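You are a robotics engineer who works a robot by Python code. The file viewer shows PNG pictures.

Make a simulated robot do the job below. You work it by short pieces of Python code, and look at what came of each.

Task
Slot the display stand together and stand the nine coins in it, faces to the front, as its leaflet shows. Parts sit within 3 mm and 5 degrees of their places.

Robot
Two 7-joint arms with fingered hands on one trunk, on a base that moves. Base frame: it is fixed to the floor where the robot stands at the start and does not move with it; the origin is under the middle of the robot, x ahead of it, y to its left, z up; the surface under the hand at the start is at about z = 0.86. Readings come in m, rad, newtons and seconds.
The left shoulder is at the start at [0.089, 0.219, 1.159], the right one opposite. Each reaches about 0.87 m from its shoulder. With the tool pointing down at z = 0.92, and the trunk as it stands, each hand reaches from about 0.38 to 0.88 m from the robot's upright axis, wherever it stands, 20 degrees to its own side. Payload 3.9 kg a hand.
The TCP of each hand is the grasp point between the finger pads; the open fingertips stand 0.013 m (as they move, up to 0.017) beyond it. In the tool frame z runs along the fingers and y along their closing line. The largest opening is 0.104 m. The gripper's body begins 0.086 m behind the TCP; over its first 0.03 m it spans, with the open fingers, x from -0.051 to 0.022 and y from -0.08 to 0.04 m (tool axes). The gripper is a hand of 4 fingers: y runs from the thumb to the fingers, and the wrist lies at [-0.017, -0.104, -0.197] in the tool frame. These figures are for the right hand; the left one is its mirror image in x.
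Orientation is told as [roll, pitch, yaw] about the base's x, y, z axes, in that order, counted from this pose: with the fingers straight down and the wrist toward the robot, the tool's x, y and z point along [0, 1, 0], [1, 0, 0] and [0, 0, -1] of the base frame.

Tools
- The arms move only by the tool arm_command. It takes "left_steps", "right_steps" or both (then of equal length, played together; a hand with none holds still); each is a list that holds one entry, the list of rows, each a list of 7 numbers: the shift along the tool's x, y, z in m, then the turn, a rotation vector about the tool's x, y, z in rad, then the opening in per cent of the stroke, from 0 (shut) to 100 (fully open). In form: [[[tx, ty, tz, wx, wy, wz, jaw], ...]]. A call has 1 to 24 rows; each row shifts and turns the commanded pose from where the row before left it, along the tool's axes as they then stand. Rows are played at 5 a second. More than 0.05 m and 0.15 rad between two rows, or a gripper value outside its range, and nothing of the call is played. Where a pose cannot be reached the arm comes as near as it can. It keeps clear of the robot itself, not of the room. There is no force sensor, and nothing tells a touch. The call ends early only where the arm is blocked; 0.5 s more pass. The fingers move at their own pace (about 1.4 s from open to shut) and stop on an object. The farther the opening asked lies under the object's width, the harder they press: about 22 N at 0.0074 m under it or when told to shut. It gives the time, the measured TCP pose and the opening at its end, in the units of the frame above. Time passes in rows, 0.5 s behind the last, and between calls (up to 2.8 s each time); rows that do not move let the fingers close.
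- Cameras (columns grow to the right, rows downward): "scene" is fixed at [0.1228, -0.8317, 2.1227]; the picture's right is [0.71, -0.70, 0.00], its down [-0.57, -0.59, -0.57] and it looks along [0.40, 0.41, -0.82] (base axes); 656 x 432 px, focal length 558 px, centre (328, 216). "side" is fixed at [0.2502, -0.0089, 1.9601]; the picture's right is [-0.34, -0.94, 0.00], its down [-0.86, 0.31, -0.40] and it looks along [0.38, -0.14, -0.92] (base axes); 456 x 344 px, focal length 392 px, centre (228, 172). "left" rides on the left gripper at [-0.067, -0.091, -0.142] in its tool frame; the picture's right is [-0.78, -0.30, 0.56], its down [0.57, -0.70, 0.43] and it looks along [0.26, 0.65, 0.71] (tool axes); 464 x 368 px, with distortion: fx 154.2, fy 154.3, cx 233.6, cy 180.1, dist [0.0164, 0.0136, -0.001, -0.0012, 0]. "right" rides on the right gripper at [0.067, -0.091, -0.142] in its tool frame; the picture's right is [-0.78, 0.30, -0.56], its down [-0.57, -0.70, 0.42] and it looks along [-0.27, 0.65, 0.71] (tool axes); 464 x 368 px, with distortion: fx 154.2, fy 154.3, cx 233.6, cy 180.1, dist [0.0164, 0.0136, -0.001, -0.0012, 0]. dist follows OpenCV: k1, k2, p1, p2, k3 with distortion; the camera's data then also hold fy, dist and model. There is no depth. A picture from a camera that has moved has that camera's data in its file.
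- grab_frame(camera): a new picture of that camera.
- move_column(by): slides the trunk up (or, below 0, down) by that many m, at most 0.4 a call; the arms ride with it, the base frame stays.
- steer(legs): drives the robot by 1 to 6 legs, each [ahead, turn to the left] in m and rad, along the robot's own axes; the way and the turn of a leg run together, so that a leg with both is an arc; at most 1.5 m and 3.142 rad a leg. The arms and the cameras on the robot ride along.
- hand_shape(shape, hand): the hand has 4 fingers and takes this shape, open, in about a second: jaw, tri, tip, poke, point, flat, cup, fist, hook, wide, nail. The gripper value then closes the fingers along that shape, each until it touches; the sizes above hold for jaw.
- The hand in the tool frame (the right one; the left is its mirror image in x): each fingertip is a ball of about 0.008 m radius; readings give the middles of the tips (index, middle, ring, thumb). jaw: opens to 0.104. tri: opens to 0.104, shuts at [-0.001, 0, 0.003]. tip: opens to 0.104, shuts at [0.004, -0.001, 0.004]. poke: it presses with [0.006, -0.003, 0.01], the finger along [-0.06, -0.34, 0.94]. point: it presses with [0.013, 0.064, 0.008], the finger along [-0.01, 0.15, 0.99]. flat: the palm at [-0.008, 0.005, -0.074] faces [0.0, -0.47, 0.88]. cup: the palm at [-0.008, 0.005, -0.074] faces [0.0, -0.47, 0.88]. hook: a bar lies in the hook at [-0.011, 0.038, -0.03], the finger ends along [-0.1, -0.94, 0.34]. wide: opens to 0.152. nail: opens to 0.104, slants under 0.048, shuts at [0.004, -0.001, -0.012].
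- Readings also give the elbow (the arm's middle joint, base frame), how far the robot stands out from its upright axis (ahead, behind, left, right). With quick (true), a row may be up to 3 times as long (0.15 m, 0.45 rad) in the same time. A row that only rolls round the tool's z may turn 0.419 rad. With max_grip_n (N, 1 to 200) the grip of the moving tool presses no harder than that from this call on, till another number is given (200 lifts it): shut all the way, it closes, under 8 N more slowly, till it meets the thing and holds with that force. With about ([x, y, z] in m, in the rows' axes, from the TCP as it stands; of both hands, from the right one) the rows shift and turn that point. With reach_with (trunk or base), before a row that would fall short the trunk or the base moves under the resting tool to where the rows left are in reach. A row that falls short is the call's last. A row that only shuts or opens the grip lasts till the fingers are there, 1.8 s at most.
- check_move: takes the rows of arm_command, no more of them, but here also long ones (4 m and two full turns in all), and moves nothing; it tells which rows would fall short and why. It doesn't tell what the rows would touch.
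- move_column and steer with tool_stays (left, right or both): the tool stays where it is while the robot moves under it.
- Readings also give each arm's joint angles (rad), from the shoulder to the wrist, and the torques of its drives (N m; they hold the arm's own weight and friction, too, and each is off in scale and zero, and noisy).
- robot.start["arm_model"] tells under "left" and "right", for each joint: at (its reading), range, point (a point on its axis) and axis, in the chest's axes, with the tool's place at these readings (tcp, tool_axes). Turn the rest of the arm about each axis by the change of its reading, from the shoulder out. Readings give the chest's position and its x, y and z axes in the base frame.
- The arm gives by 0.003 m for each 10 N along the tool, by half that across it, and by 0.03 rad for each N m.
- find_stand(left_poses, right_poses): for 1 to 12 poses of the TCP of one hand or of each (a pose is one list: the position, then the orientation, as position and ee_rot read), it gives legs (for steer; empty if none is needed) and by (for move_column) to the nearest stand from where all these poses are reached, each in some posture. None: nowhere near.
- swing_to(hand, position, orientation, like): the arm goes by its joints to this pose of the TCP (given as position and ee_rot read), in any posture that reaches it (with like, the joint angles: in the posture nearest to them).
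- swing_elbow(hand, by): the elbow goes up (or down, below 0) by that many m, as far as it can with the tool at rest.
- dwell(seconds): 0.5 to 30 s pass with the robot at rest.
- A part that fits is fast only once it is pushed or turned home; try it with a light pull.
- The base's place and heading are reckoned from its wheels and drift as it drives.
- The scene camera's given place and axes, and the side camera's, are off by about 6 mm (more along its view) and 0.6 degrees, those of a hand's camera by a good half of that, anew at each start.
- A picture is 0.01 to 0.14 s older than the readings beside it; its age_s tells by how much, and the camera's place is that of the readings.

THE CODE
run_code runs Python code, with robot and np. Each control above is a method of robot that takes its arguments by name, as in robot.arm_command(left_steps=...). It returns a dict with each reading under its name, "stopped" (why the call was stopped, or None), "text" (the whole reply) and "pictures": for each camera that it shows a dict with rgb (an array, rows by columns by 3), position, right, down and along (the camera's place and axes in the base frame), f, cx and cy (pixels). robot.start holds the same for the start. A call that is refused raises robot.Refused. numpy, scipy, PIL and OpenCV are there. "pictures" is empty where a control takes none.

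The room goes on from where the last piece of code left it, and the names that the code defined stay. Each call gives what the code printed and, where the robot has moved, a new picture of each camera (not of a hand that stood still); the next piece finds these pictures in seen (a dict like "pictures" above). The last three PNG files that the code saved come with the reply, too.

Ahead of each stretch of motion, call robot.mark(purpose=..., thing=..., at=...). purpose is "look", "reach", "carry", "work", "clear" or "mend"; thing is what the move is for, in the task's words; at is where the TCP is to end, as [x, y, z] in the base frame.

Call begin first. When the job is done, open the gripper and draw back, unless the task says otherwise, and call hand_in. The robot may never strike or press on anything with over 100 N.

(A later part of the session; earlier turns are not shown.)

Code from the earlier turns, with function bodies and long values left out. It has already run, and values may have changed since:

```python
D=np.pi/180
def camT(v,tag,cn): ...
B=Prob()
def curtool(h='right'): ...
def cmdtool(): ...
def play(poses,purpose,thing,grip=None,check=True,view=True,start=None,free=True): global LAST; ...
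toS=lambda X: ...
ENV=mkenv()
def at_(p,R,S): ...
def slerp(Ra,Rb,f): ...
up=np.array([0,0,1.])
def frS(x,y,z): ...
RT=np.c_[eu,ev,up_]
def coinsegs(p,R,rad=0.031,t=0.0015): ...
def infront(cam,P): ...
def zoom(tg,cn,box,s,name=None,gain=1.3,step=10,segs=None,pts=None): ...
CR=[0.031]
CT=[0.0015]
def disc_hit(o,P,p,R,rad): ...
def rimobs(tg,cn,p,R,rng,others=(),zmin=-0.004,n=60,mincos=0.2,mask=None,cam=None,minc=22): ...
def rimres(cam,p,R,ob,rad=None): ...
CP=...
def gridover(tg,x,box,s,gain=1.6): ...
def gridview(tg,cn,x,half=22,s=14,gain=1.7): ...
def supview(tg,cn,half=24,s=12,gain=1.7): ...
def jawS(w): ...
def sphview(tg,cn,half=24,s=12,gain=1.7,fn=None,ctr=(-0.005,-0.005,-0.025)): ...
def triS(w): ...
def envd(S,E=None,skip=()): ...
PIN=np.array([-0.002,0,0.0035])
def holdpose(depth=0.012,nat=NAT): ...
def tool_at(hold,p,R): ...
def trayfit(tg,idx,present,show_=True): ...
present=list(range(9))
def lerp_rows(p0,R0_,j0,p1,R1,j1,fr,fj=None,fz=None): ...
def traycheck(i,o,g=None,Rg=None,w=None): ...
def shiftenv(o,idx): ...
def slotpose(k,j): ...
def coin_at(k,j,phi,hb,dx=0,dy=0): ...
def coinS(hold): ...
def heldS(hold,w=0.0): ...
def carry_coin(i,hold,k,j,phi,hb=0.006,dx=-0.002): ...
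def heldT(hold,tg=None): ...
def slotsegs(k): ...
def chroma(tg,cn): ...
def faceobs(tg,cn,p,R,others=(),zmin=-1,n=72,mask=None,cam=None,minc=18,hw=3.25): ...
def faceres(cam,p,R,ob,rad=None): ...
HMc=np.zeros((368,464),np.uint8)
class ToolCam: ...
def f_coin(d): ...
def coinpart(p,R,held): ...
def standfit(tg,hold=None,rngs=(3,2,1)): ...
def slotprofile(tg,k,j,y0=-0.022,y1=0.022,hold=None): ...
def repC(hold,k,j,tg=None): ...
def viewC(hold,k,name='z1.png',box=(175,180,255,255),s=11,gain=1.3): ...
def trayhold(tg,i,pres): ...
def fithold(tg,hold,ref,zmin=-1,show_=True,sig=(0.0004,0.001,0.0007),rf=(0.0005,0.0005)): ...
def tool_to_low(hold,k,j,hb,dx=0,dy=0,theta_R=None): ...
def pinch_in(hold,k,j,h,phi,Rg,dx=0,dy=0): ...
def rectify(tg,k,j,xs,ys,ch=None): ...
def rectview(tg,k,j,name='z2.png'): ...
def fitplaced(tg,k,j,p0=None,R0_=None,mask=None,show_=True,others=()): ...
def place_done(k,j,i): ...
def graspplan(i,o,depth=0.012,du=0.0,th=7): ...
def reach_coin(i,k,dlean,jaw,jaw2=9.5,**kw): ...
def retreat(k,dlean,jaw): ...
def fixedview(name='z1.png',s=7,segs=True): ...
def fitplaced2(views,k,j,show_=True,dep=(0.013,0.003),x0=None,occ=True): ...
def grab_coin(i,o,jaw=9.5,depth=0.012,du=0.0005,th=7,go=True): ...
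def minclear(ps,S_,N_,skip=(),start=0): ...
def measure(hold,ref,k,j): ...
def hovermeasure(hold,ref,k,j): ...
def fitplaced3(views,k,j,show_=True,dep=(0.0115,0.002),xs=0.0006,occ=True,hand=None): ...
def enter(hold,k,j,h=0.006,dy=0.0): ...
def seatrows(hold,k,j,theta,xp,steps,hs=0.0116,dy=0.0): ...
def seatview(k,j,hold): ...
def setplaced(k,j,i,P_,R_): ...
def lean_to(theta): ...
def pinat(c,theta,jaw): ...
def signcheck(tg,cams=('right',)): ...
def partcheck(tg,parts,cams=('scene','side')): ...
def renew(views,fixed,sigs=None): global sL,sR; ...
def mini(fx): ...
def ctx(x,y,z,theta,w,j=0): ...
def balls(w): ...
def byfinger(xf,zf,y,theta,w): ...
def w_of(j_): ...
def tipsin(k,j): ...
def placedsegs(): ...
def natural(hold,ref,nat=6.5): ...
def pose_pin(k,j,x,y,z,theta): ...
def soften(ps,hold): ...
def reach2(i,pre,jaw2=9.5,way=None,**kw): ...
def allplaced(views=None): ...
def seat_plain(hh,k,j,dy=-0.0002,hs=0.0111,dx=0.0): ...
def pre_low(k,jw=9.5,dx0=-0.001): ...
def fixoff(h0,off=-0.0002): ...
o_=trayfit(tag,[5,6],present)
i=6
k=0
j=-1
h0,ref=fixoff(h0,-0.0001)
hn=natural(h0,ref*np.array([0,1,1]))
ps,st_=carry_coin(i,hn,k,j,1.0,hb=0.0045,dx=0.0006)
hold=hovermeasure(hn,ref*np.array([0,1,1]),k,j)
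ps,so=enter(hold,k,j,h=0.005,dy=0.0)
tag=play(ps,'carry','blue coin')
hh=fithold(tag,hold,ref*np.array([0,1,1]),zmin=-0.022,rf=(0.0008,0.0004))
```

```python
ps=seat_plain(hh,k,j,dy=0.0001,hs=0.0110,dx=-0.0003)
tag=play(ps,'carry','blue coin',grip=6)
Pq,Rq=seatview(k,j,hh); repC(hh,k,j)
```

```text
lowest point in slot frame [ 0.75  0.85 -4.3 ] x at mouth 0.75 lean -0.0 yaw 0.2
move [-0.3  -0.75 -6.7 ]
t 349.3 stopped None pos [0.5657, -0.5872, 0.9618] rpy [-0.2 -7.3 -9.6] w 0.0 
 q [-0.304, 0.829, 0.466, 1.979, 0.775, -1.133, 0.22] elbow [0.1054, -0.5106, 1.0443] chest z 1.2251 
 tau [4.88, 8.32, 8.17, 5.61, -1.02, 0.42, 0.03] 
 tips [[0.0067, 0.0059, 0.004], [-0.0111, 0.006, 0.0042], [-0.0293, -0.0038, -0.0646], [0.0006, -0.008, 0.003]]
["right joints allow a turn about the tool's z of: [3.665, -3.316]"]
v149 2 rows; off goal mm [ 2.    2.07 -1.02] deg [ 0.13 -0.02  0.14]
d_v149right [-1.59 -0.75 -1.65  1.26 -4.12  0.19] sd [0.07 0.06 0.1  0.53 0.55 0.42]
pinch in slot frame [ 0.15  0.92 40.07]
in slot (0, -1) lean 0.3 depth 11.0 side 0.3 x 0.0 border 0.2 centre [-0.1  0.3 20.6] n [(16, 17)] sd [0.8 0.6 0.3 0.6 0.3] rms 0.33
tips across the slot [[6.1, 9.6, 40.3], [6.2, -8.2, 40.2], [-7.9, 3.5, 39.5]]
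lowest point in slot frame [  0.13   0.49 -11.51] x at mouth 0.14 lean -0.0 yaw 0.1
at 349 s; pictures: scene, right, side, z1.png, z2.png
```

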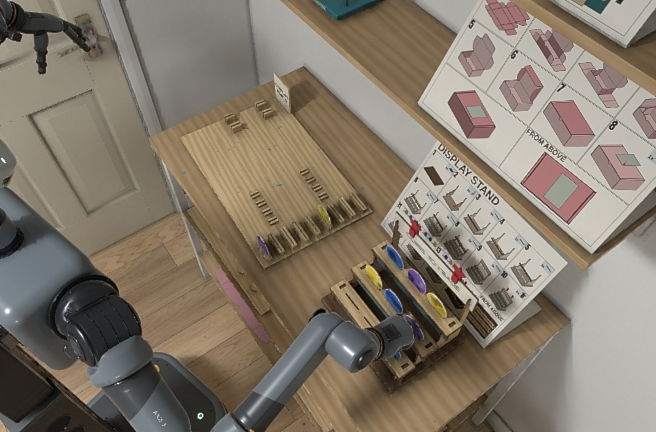

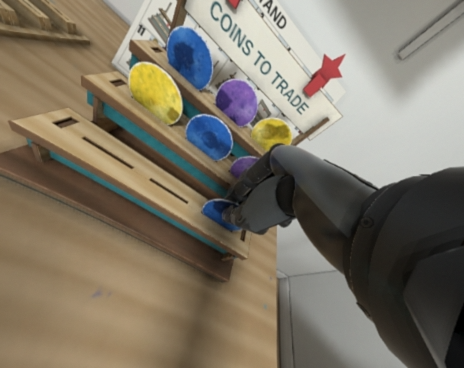

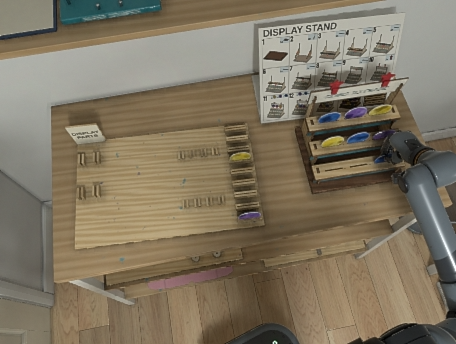

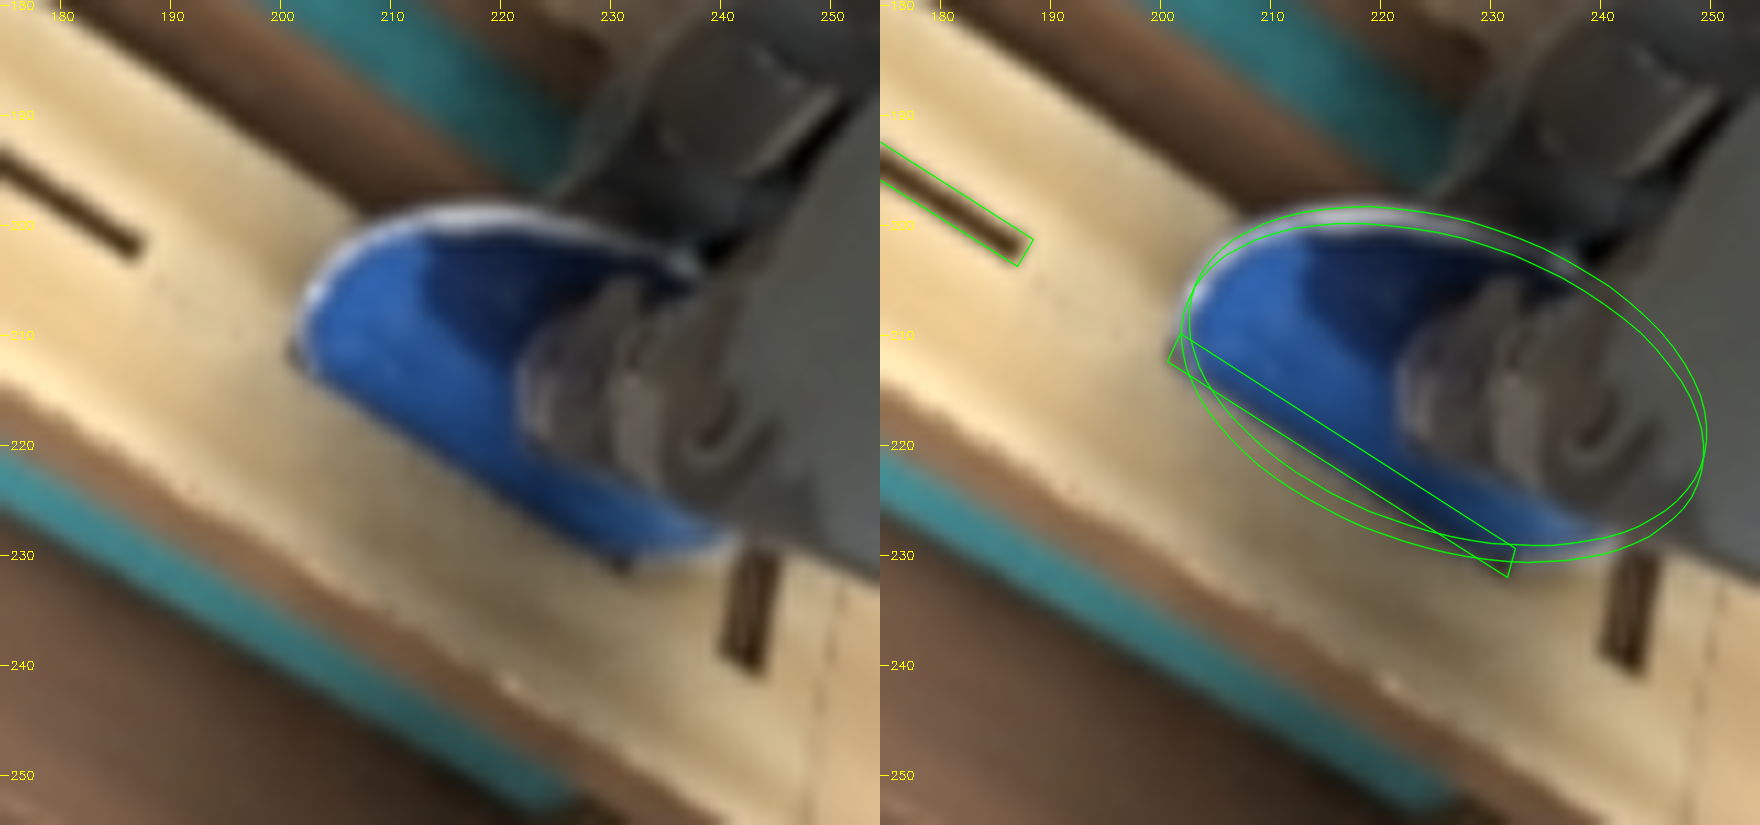

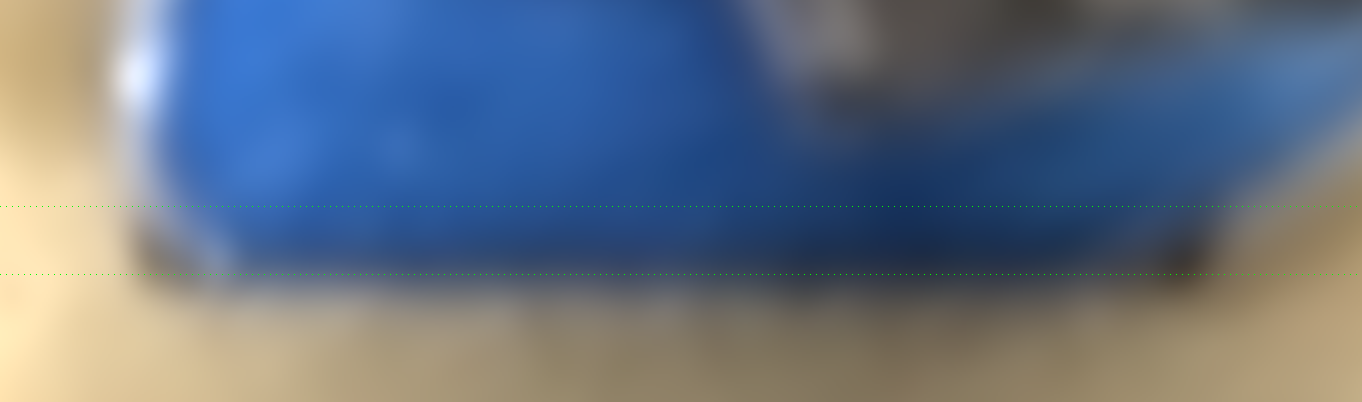

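```python
pc,Rc=cmdtool()
tag=play([(pc,Rc,9.5)],'clear','blue coin',start=(pc,Rc))
Pq,Rq=seatview(k,j,hh)
setplaced(k,j,i,Pq,Rq)
OT=RT@np.array([0.0025,0.0005,-0.0004])
pre,st_=pre_low(k,dx0=-0.0003)
g_,Rg_=graspplan(5,OT); R0_=pre[-1][1]
way=[(frS(-77,-30,116),slerp(R0_,Rg_,0.1),9.5),(frS(-72,175,112),slerp(R0_,Rg_,0.6),9.5)]
ps=reach2(5,pre,way=way)
for q_ in ps: print(np.round(toS(q_[0])*1000,1),round(np.arcsin(q_[1][2,1])/D,1),round(q_[2],1))
minclear(ps,*triS(0.011),start=0);minclear(ps[:-2],*triS(0.011),start=2)
```

```text
t 350.7 stopped None pos [0.5658, -0.587, 0.9614] rpy [-0.2 -7.3 -9.6] w 0.0095 
 q [-0.304, 0.829, 0.466, 1.981, 0.775, -1.133, 0.222] elbow [0.1054, -0.5106, 1.0443] chest z 1.2251 
 tau [5.08, 8.69, 9.04, 6.13, -1.29, 0.59, 0.05] 
 tips [[0.008, 0.0131, 0.0038], [-0.0109, 0.0136, 0.004], [-0.0302, -0.0067, -0.0556], [0.0007, -0.0134, 0.0025]]
["right joints allow a turn about the tool's z of: [3.665, -3.316]"]
v150 1 rows; off goal mm [ 1.82  1.28 -0.5 ] deg [0.01 0.15 0.25]
d_v150right [-1.62 -0.61 -1.49  1.01 -4.02  0.03] sd [0.07 0.06 0.1  0.54 0.54 0.42]
pinch in slot frame [ 0.33  1.07 39.65]
in slot (0, -1) lean -0.0 depth 11.0 side -0.1 x 0.1 border 0.2 centre [ 0.1 -0.1 20.6] n [(16, 17)] sd [0.8 0.6 0.3 0.6 0.3] rms 0.34
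tips across the slot [[13.3, 11.1, 41.0], [13.9, -7.8, 40.9], [-13.1, 3.7, 38.9]]
[-69.6 -70.6  87.8] 7.5 9.5
[-70.4 -70.6  98.8] 7.5 9.5
[-72.6 -65.6 112.8] 7.5 9.5
[-74.1 -53.4 113.9] 7.5 9.5
[-76.7 -23.8 115.7] 7.4 9.5
[-75.7  23.1 115. ] 7.4 9.5
[-74.6  69.9 114.1] 7.3 9.5
[-73.4 116.8 113.1] 7.3 9.5
[-67.3 162.1 111.6] 7.2 9.5
[-52.  204.7 108.9] 7.2 9.5
[-28.4 244.7 105.2] 7.1 9.5
[ -3.6 284.3 101.4] 7.1 9.5
[ 21.1 323.8  97.4] 7.0 9.5
[ 27.6 334.2  78.9] 7.0 9.5
[ 27.6 334.2  66.6] 7.0 9.5
margin 0.25; thumb-placed0-1 4@0; index-placed0-1 4@0; middle-placed0-1 4@0; thumb-coin5 6@14; middle-placed1-1 9@0; middle-coin5 11@14; index-coin5 12@14; middle-shelf1 16@0
margin 0.25; middle-placed0-1 12@2; thumb-placed0-1 14@2; index-placed0-1 14@2; middle-placed1-1 18@2
at 351 s; pictures: scene, right, side, z1.png, z2.png
```

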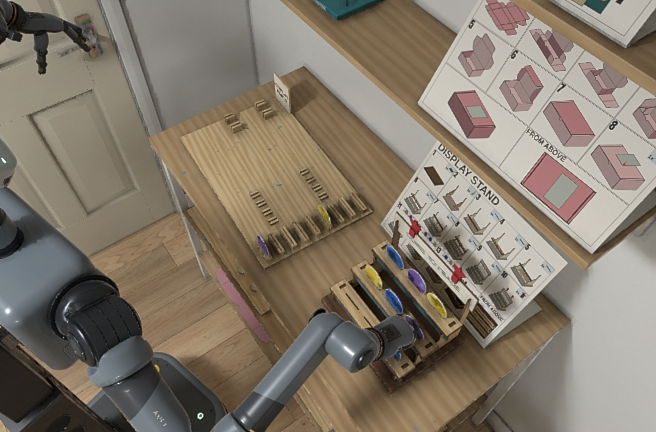

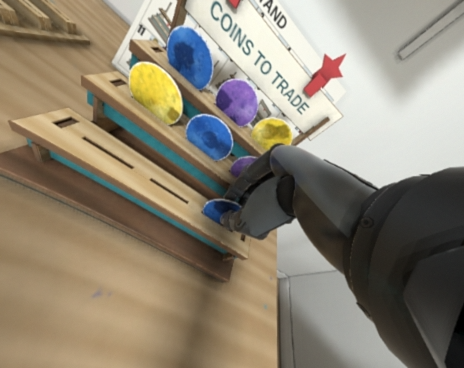

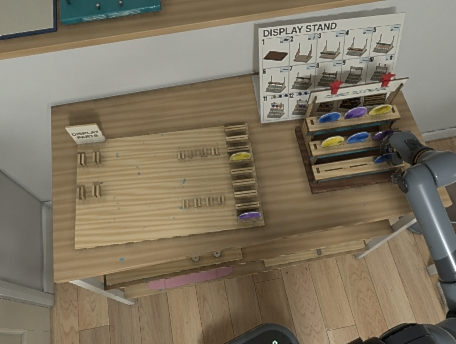

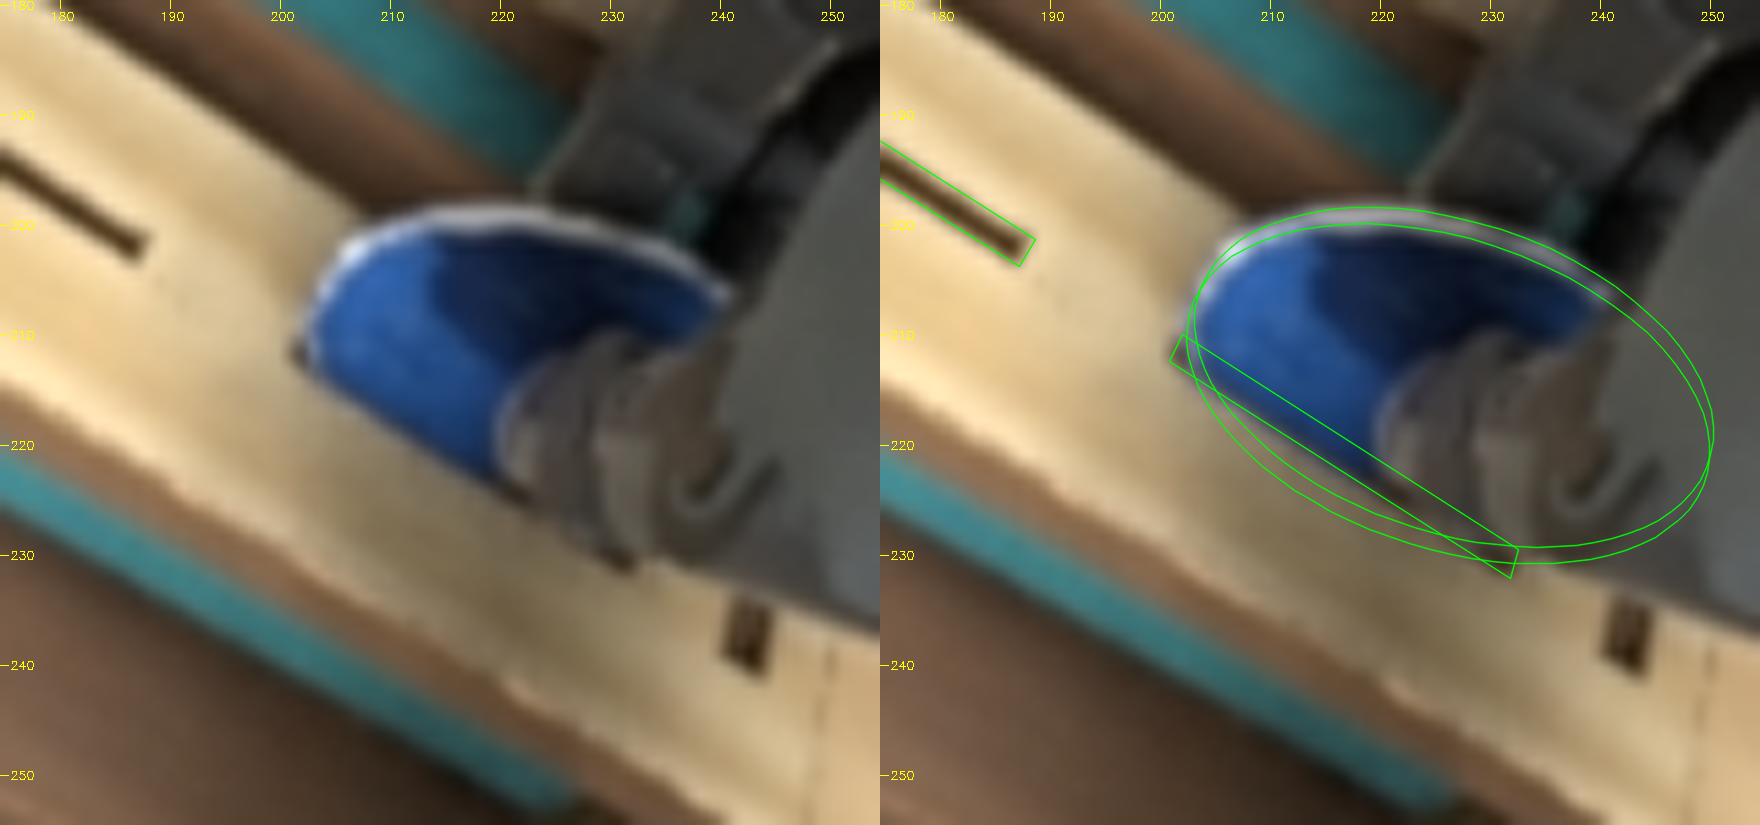

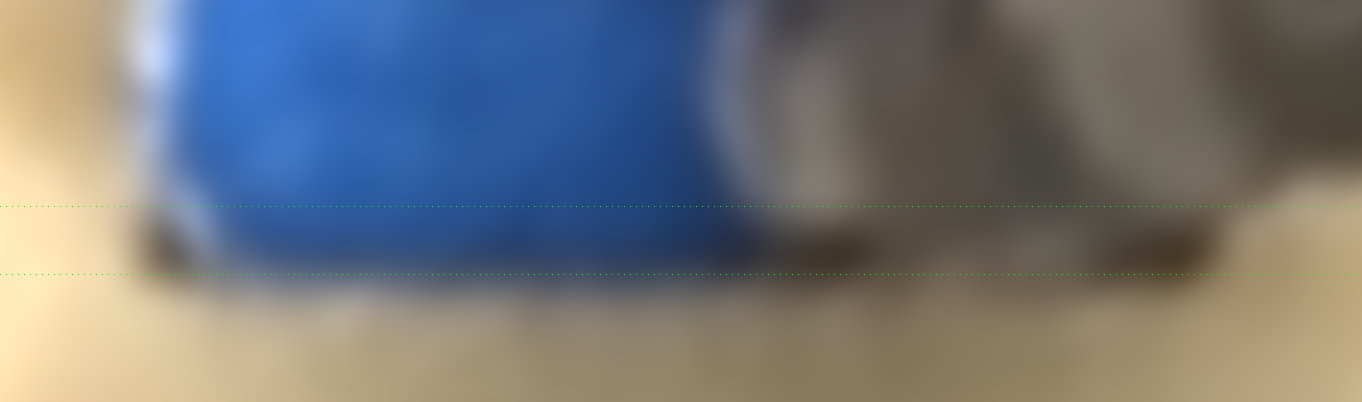

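```python
tag=play(ps,'reach','yellow coin',start=st_)
o_=trayfit(tag,[5],present); traycheck(5,o_)
def atheight(o_,i,z=-0.0004):
    ray=(CP[i][0]+o_+up*0.02-camT(B.v,tag,'right').t); ray/=np.linalg.norm(ray)
    o2=o_+ray*((z-o_[2])/ray[2]); print('at known height',np.round(RT.T@o2*1000,2)); return o2
o2=atheight(o_,5); traycheck(5,o2)
allplaced()
zoom(tag,'right',(170,170,280,280),7,name='z2.png',segs=sum([coinsegs(CP[i_][0]+o2,CP[i_][1],CR[0],CT[0]) for i_ in present],[]))
```

```text
t 354.2 stopped None pos [0.7291, -0.2014, 0.9438] rpy [  0.1  -7.2 -12.3] w 0.0096 
 q [0.548, 0.538, -0.541, 1.684, 0.112, -1.414, 0.998] elbow [0.3276, -0.3841, 1.0209] chest z 1.2231 
 tau [14.07, 3.04, 7.64, 7.39, -1.89, 0.41, 0.09] 
 tips [[0.008, 0.0131, 0.0038], [-0.0109, 0.0136, 0.004], [-0.0301, -0.0065, -0.0535], [0.0007, -0.0134, 0.0025]]
["right joints allow a turn about the tool's z of: [1.92, -2.443]"]
v151 15 rows; off goal mm [ 0.41  4.64 -1.09] deg [-0.02 -0.14  0.05]
coins seen shifted (u,v,z) mm [1.13 1.67 0.23] n {5: 7} rms 0.34
tips against the coin (u,v,z over its top) mm [[14.2, 12.8, 10.9], [14.7, -6.1, 10.8], [-12.3, 5.5, 8.9]]
at known height [ 1.59  1.37 -0.4 ]
tips against the coin (u,v,z over its top) mm [[13.7, 13.1, 11.6], [14.2, -5.8, 11.4], [-12.7, 5.8, 9.5]]
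in slot (2, 0) lean 1.0 depth 11.3 side -0.5 x -0.2 border 0.6 centre [-0.7 -0.5 20.3] n [(11, 0), (10, 0)] sd [0.9 0.5 0.8 0.6 0.4] rms 0.35
in slot (2, -1) lean 5.1 depth 11.3 side 1.9 x -0.5 border 0.6 centre [-2.8  1.9 20.2] n [(11, 0), (11, 0)] sd [1.  0.5 0.9 0.8 0.4] rms 0.60
in slot (2, 1) lean 4.2 depth 11.3 side 1.9 x -0.2 border 0.6 centre [-2.1  1.9 20.2] n [(11, 0), (11, 0)] sd [0.8 0.5 0.7 0.6 0.4] rms 0.26
in slot (1, -1) lean 4.8 depth 11.3 side -0.2 x -0.2 border 0.6 centre [-2.3 -0.2 20.2] n [(11, 0), (9, 0)] sd [0.8 0.5 1.  0.6 0.4] rms 0.31
in slot (1, 0) lean -0.1 depth 11.2 side 0.6 x -0.1 border 0.6 centre [-0.1  0.6 20.3] n [(11, 0), (11, 0)] sd [0.9 0.5 0.7 0.6 0.4] rms 0.25
in slot (1, 1) lean 0.5 depth 11.3 side 1.7 x -0.3 border 0.6 centre [-0.5  1.7 20.2] n [(11, 0), (11, 0)] sd [0.9 0.5 0.9 0.7 0.4] rms 0.47
in slot (0, -1) lean -0.2 depth 11.2 side 0.4 x -0.1 border 0.6 centre [-0.1  0.4 20.3] n [(11, 0), (10, 0)] sd [0.8 0.5 0.9 0.6 0.4] rms 0.28
at 354 s; pictures: scene, right, side, z2.png
```

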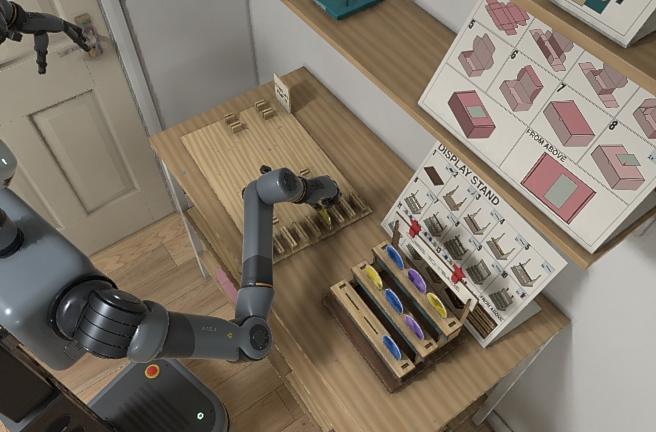

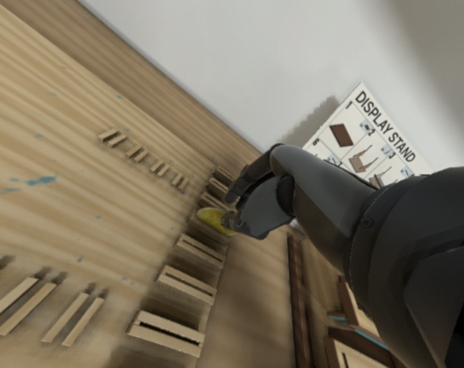

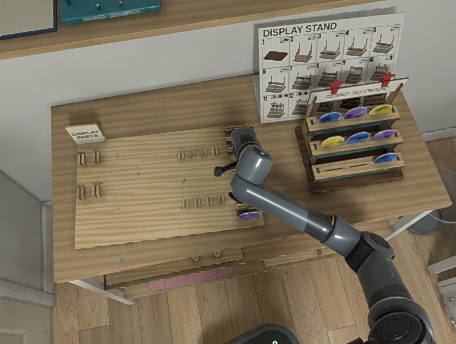

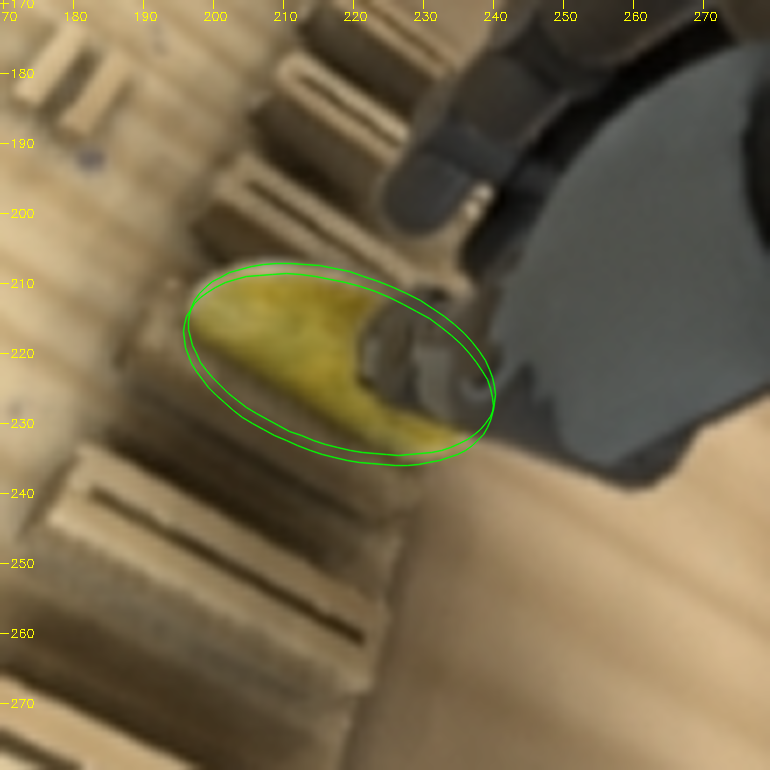

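```python
i=5;k=0;j=0
tag=grab_coin(i,o2,du=0.0005)
present.remove(i); ENV.pop('coin%d'%i)
def lonehold(i,o2):
    tp,tR=curtool(); hq=(tR.T@(CP[i][0]+o2-tp),tR.T@CP[i][1]); rq=(PIN-hq[0])@hq[1]; print('from the row',np.round(rq*1000,1))
    hq=natural(hq,rq*np.array([0,1,1]),7.0)
    hf=fithold(tag,hq,rq*np.array([0,1,1]),zmin=-0.004,rf=(0.0015,0.0012))
    return hf,(PIN-hf[0])@hf[1]
h0,ref=lonehold(i,o2)
zoom(tag,'right',(170,170,280,280),7,name='z2.png',segs=coinsegs(*heldT(h0),CR[0],CT[0]))
hn=natural(h0,ref*np.array([0,1,1]))
ps,st_=carry_coin(i,hn,k,j,1.0,hb=0.0045,dx=0.0008)
for q_ in ps: print(np.round(toS(q_[0])*1000,1),round(np.arcsin(q_[1][2,1])/D,1))
minclear(ps,*heldS(hn),start=3)
minclear(ps[:-2],*heldS(hn),start=3)
```

```text
move [ -0.2  -3.1 -22.2] clear: thumb-holders 13; index-holders 15; middle-holders 15
t 356.1 stopped None pos [0.7257, -0.2059, 0.9215] rpy [ -0.1  -6.7 -12. ] w 0.0 
 q [0.522, 0.548, -0.564, 1.658, 0.106, -1.363, 1.019] elbow [0.3211, -0.3873, 1.0191] chest z 1.224 
 tau [13.96, 3.33, 7.55, 6.5, -1.89, 0.38, 0.06] 
 tips [[0.0076, 0.0065, 0.0036], [-0.0103, 0.0068, 0.0043], [-0.0298, -0.0067, -0.0554], [0.0001, -0.007, 0.0018]]
["right joints allow a turn about the tool's z of: [1.92, -2.443]"]
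v152 5 rows; off goal mm [-0.61 -2.45  2.23] deg [0.13 0.14 0.11]
from the row [ 0.5 -3.2 21.1]
hold [ 0.1 -4.5 23.8] pitch 13.1 yaw -2.4 depth 10.8 side -1.9 off -0.1 border 1.18 n 17 19 rms 0.47 sd [1.5 1.  0.7 3.8 2.3 0.6]
[ 27.3 331.4  51.2] 6.8
[ 27.3 331.4  62. ] 6.8
[ 26.9 331.   87.8] 6.8
[ 13.9 315.  110. ] 6.9
[-14.9 279.6 113.5] 7.1
[-44.1 243.8 116.4] 7.2
[-69.4 206.7 118.8] 7.3
[-82.8 165.7 119.4] 7.4
[-84.3 120.8 118.2] 7.4
[-82.   74.6 116.4] 7.5
[-78.9  33.5 113.4] 7.5
[-72.8   9.8 105. ] 7.5
[-69.8   0.3 100.8] 7.5
margin 0.18; COIN-shelf0 4@12; COIN-placed0-1 13@12
margin 0.18; COIN-shelf0 17@10
at 356 s; pictures: scene, right, side, z2.png
```

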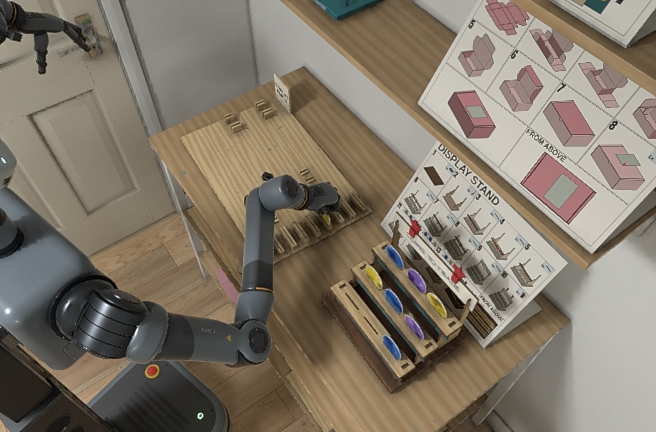

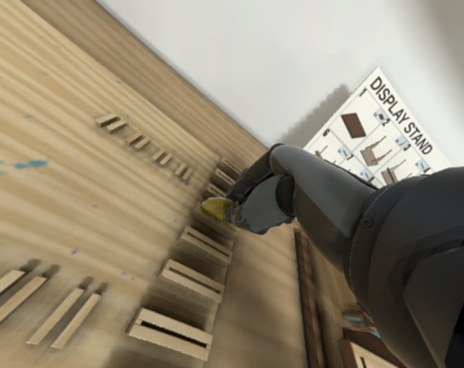

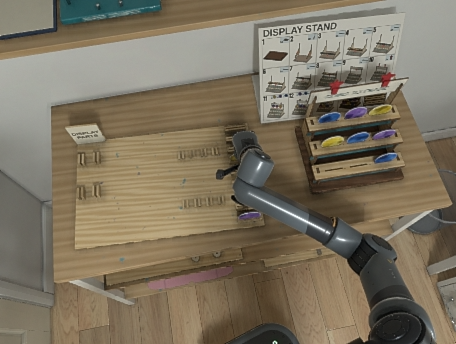

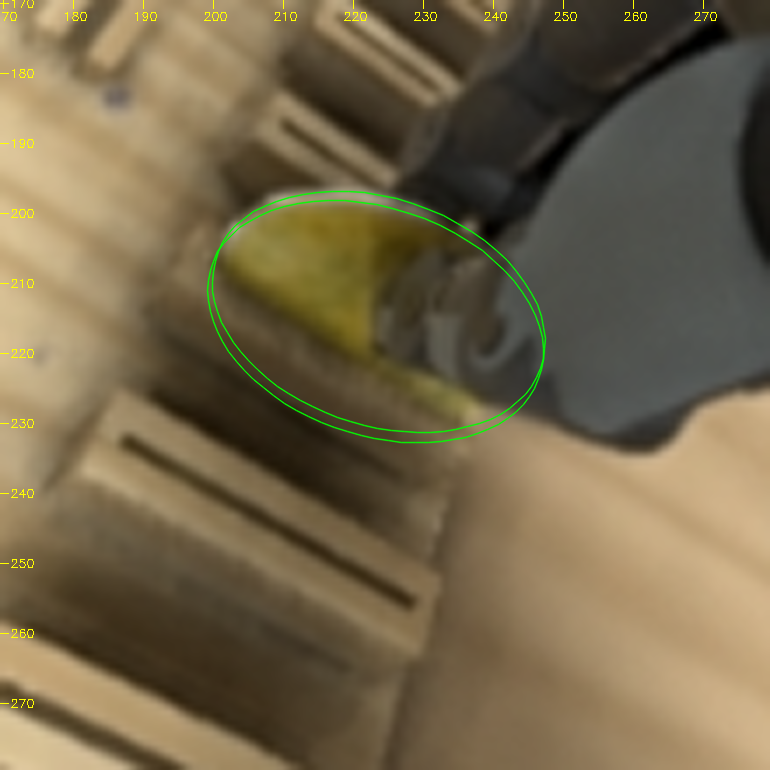

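```python
tag=play(ps,'carry','yellow coin',start=st_)
hq=fithold(tag,hn,np.array([0,-0.0025,0.0209]),rf=(0.002,0.001)); ref=(PIN-hq[0])@hq[1]
hold=hovermeasure(hq,ref*np.array([0,1,1]),k,j)
```

```text
t 359.2 stopped None pos [0.5767, -0.5181, 0.9781] rpy [-0.2 -7.5 -9.5] w 0.0 
 q [-0.267, 0.827, 0.353, 2.126, 0.648, -1.213, 0.408] elbow [0.1165, -0.5088, 1.0372] chest z 1.2238 
 tau [5.59, 7.3, 8.3, 5.88, -1.53, 0.57, 0.09] 
 tips [[0.0076, 0.0065, 0.0036], [-0.0112, 0.0062, 0.003], [-0.0297, -0.0047, -0.0641], [0.0001, -0.007, 0.0018]]
["right joints allow a turn about the tool's z of: [1.396, -3.665]"]
v153 13 rows; off goal mm [1.55 0.25 0.46] deg [-0.01 -0.    0.36]
hold [-1.2 -1.4 22.6] pitch 5.3 yaw -2.4 depth 12.4 side -0.7 off -0.3 border 0.29 n 17 49 rms 0.50 sd [0.5 0.4 0.9 0.6 0.9 0.5]
hold [-1.2 -1.6 22.3] pitch 5.3 yaw -2.3 depth 12.7 side -0.8 off -0.1 border 0.34 n 17 49 rms 0.28 sd [0.4 0.3 0.6 0.5 0.8 0.4]
d_v153right [-1.24 -1.82 -0.7   0.36 -1.4  -0.75] sd [0.06 0.04 0.1  0.66 0.43 0.41]
lowest point in slot frame [ 0.83 -2.26  6.42] x at mouth 1.07 lean 2.2 yaw -2.1
slit [[-0.13, 4.1, 23.0], [-0.16, 3.67, 23.0]]
at 359 s; pictures: scene, right, side, z1.png, z2.png
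```

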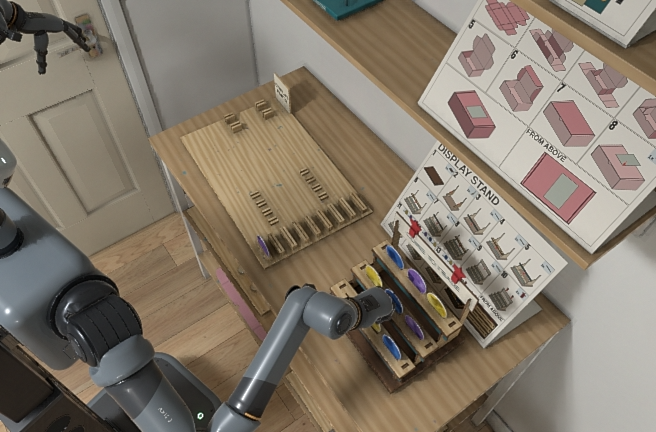

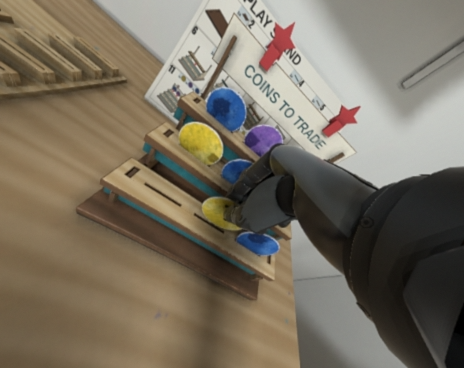

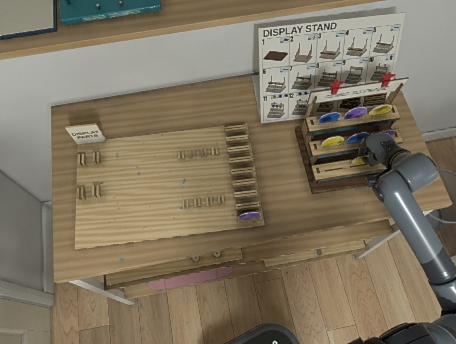

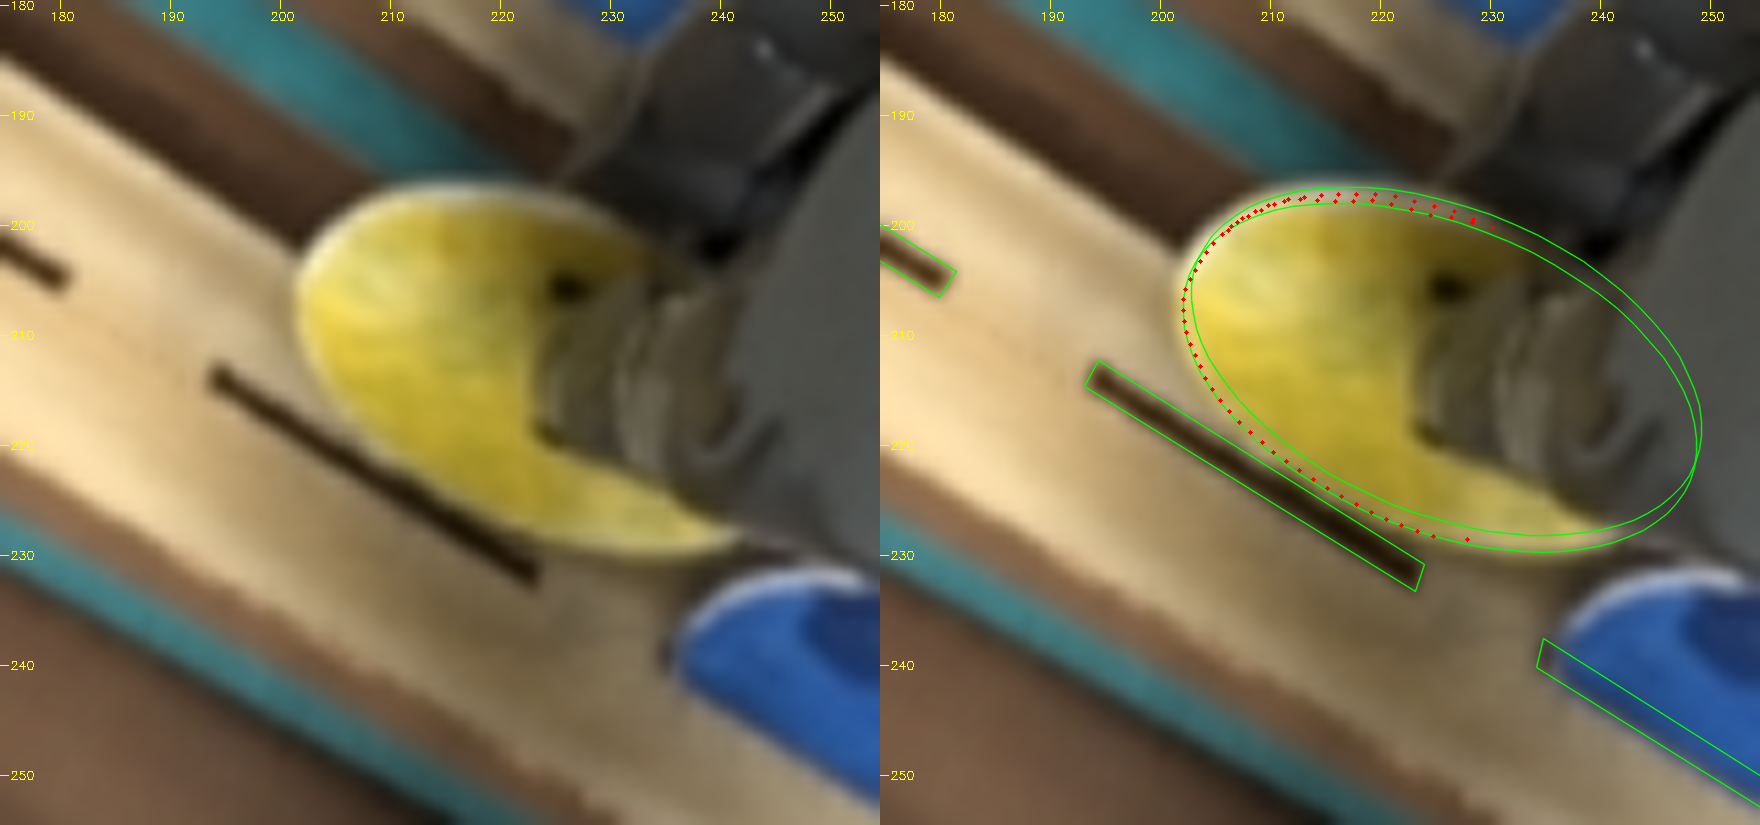

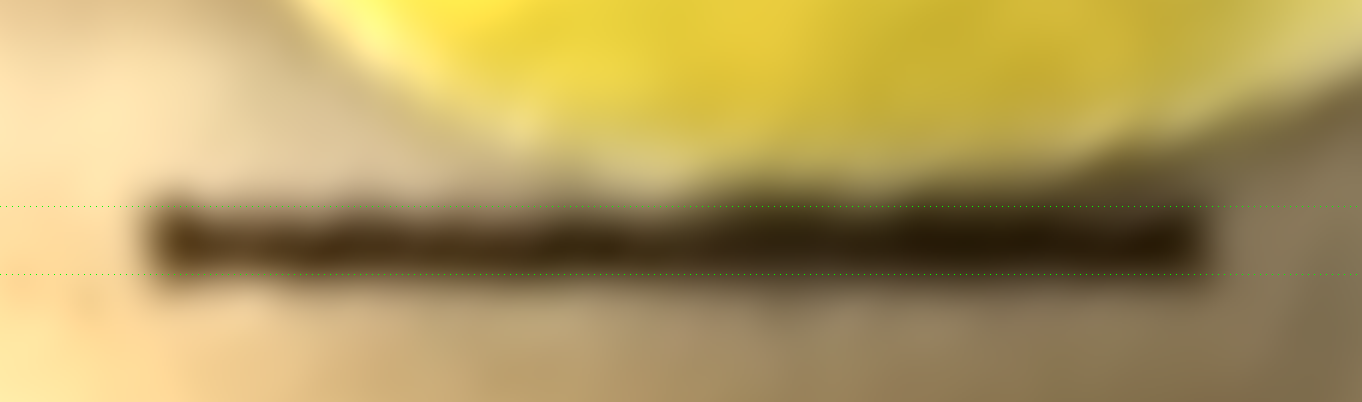

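```python
ps,so=enter(hold,k,j,h=0.005,dy=-0.0002)
tag=play(ps,'carry','yellow coin')
standfit(tag,hold)
hh=fithold(tag,hold,ref*np.array([0,1,1]),zmin=-0.022,rf=(0.0008,0.0004)); repC(hh,k,j); repC(hold,k,j); viewC(hold,k); rectview(tag,k,j)
print(tipsin(k,j))
```

```text
lowest point in slot frame [ 0.83 -2.26  6.42] x at mouth 1.07 lean 2.2 yaw -2.1
slit -0.15 [[0.1, 1.7, -2.7], [0.1, 2.0, -5.4], [0.1, 2.0, -8.4], [0.2, 2.0, -11.4]]
t 360.3 stopped None pos [0.5765, -0.5161, 0.9674] rpy [-0.3 -7.5 -7.9] w 0.0 
 q [-0.274, 0.82, 0.339, 2.112, 0.654, -1.18, 0.375] elbow [0.112, -0.504, 1.0374] chest z 1.2238 
 tau [5.05, 7.2, 8.36, 5.85, -1.46, 0.59, 0.05] 
 tips [[0.0076, 0.0065, 0.0036], [-0.0112, 0.0062, 0.003], [-0.0297, -0.0047, -0.0641], [0.0001, -0.007, 0.0018]]
["right joints allow a turn about the tool's z of: [1.396, -3.491]"]
v154 4 rows; off goal mm [2.88 0.94 0.48] deg [-0.03  0.07 -0.36]
d_v154right [-1.08 -1.14 -0.98  0.   -2.32 -0.89] sd [0.06 0.04 0.09 0.59 0.47 0.41]
hold [-1.3 -2.6 22.4] pitch 8.0 yaw -3.1 depth 12.5 side -0.6 off -0.0 border 0.48 n 18 27 rms 0.27 sd [0.6 0.4 0.6 1.3 1.5 0.4]
lowest point in slot frame [-0.61 -0.48 -4.93] x at mouth -0.57 lean -0.4 yaw -1.3
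lowest point in slot frame [ 1.79 -0.36 -4.69] x at mouth 1.61 lean 2.2 yaw -0.5
[[5.9, 8.7, 46.4], [6.1, -10.1, 47.0], [-7.5, 0.7, 46.4]]
at 360 s; pictures: scene, right, side, z1.png, z2.png
```

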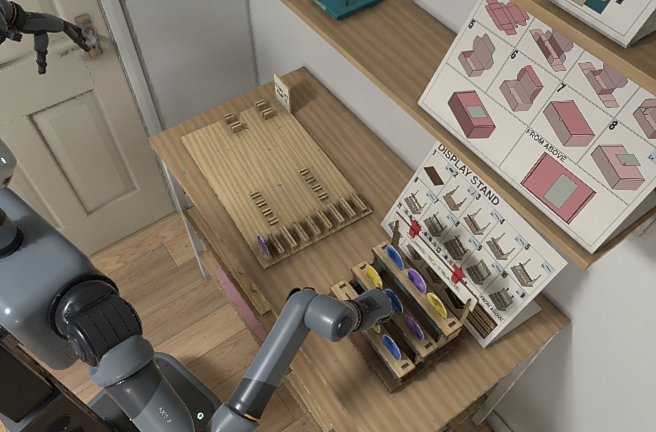

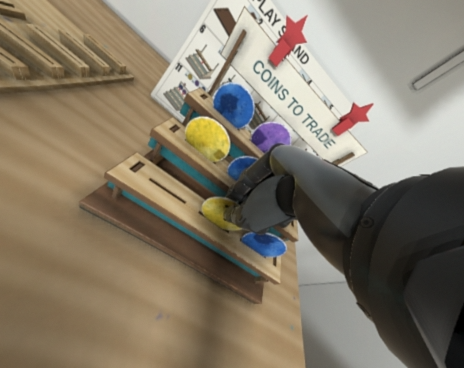

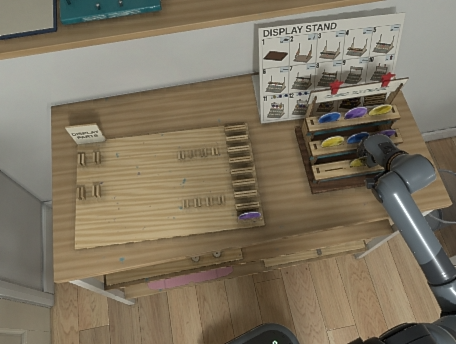

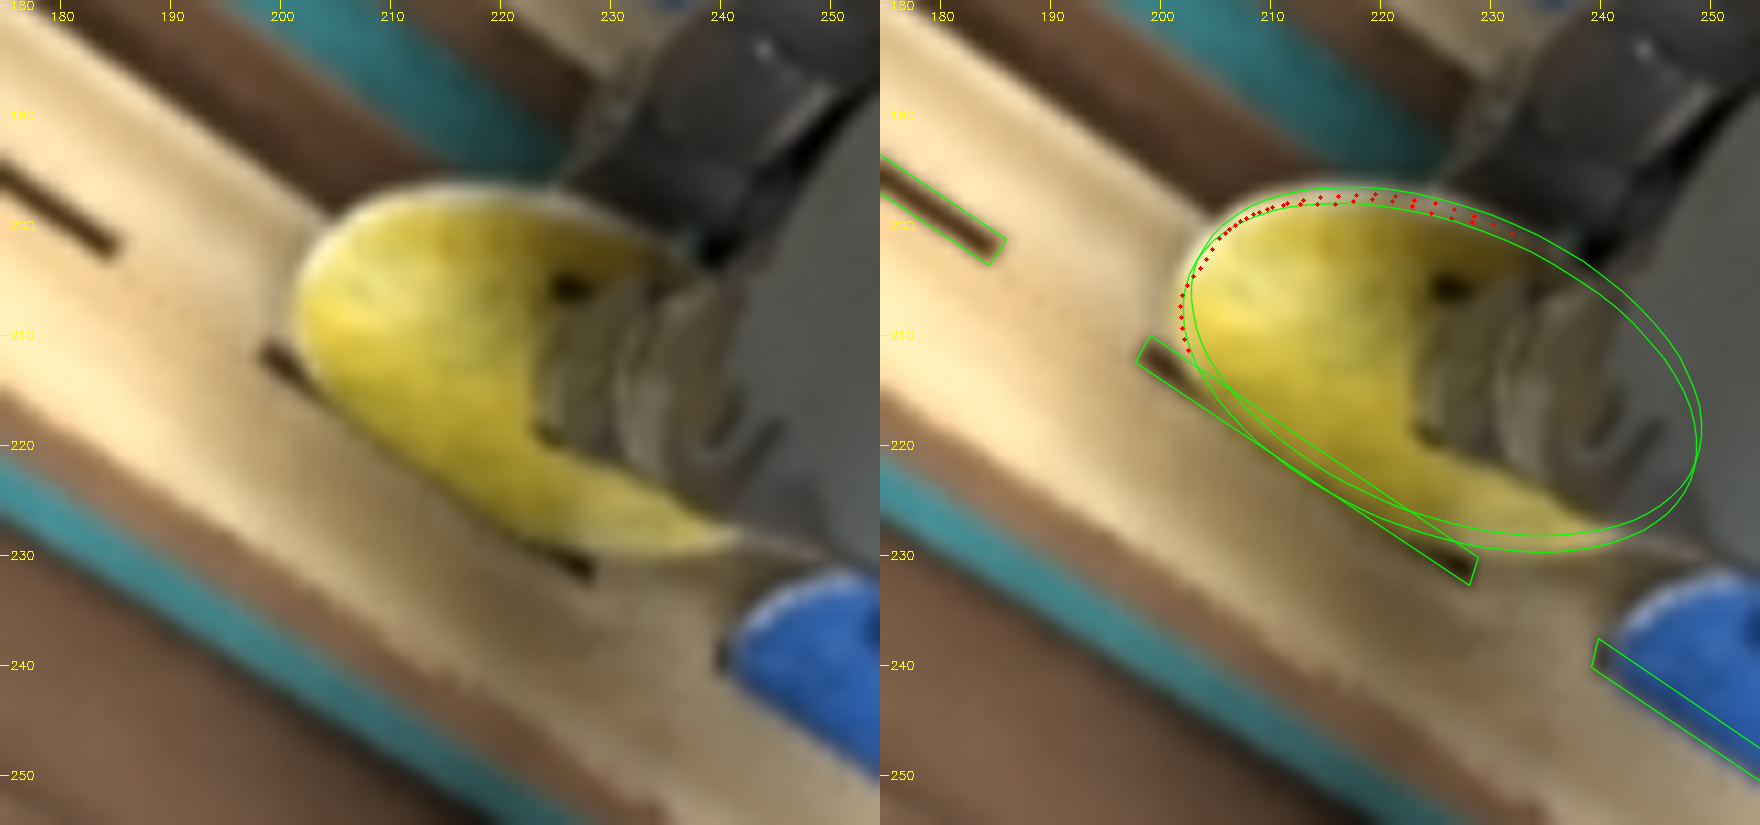

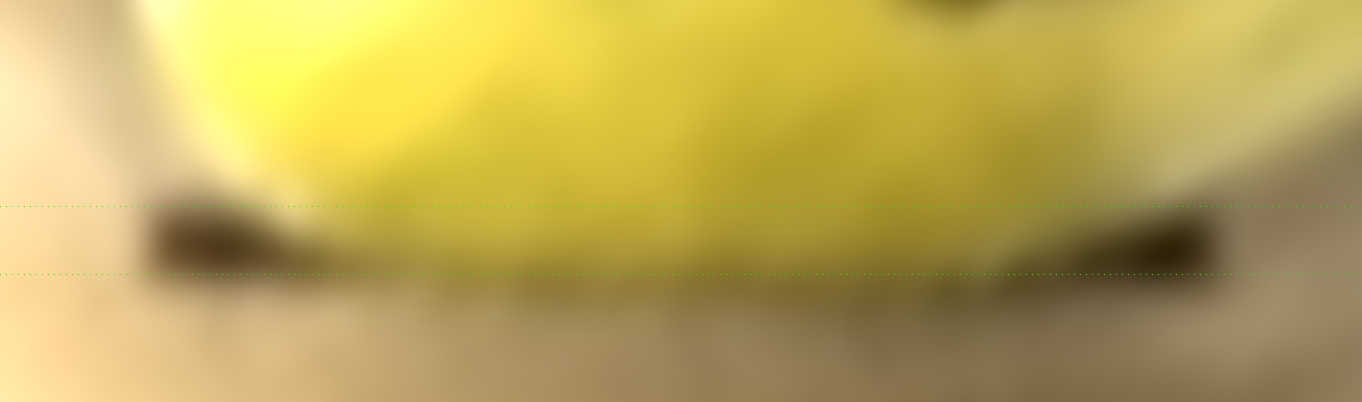

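```python
ps=seat_plain(hh,k,j,dy=-0.0001,hs=0.0110,dx=-0.0002)
tag=play(ps,'carry','yellow coin',grip=6)
Pq,Rq=seatview(k,j,hh); repC(hh,k,j)
```

```text
lowest point in slot frame [-0.61 -0.48 -4.93] x at mouth -0.57 lean -0.4 yaw -1.3
move [-0.2   0.38 -6.07]
t 361.1 stopped None pos [0.5774, -0.5141, 0.9609] rpy [-0.3 -7.5 -7.9] w 0.0 
 q [-0.278, 0.812, 0.328, 2.108, 0.641, -1.169, 0.375] elbow [0.1134, -0.5049, 1.0339] chest z 1.2238 
 tau [4.99, 6.97, 8.18, 6.02, -1.4, 0.59, 0.04] 
 tips [[0.0076, 0.0065, 0.0036], [-0.0111, 0.0061, 0.0042], [-0.0302, -0.0045, -0.0653], [-0.0001, -0.0066, 0.0029]]
["right joints allow a turn about the tool's z of: [3.665, -3.491]"]
v155 2 rows; off goal mm [2.61 1.99 0.42] deg [ 0.08 -0.04  0.15]
d_v155right [-0.89 -1.95 -1.42  2.02 -2.47  0.24] sd [0.06 0.04 0.09 0.61 0.51 0.42]
pinch in slot frame [-1.06  0.33 40.18]
in slot (0, 0) lean 1.2 depth 11.0 side 0.8 x 0.1 border 0.2 centre [-0.4  0.8 20.6] n [(16, 18)] sd [0.8 0.6 0.3 0.6 0.3] rms 0.41
tips across the slot [[5.1, 10.1, 40.9], [5.4, -8.6, 40.3], [-7.7, 2.0, 39.9]]
lowest point in slot frame [ -1.43   0.97 -10.43] x at mouth -1.34 lean -0.5 yaw -1.3
at 361 s; pictures: scene, right, side, z1.png, z2.png
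```

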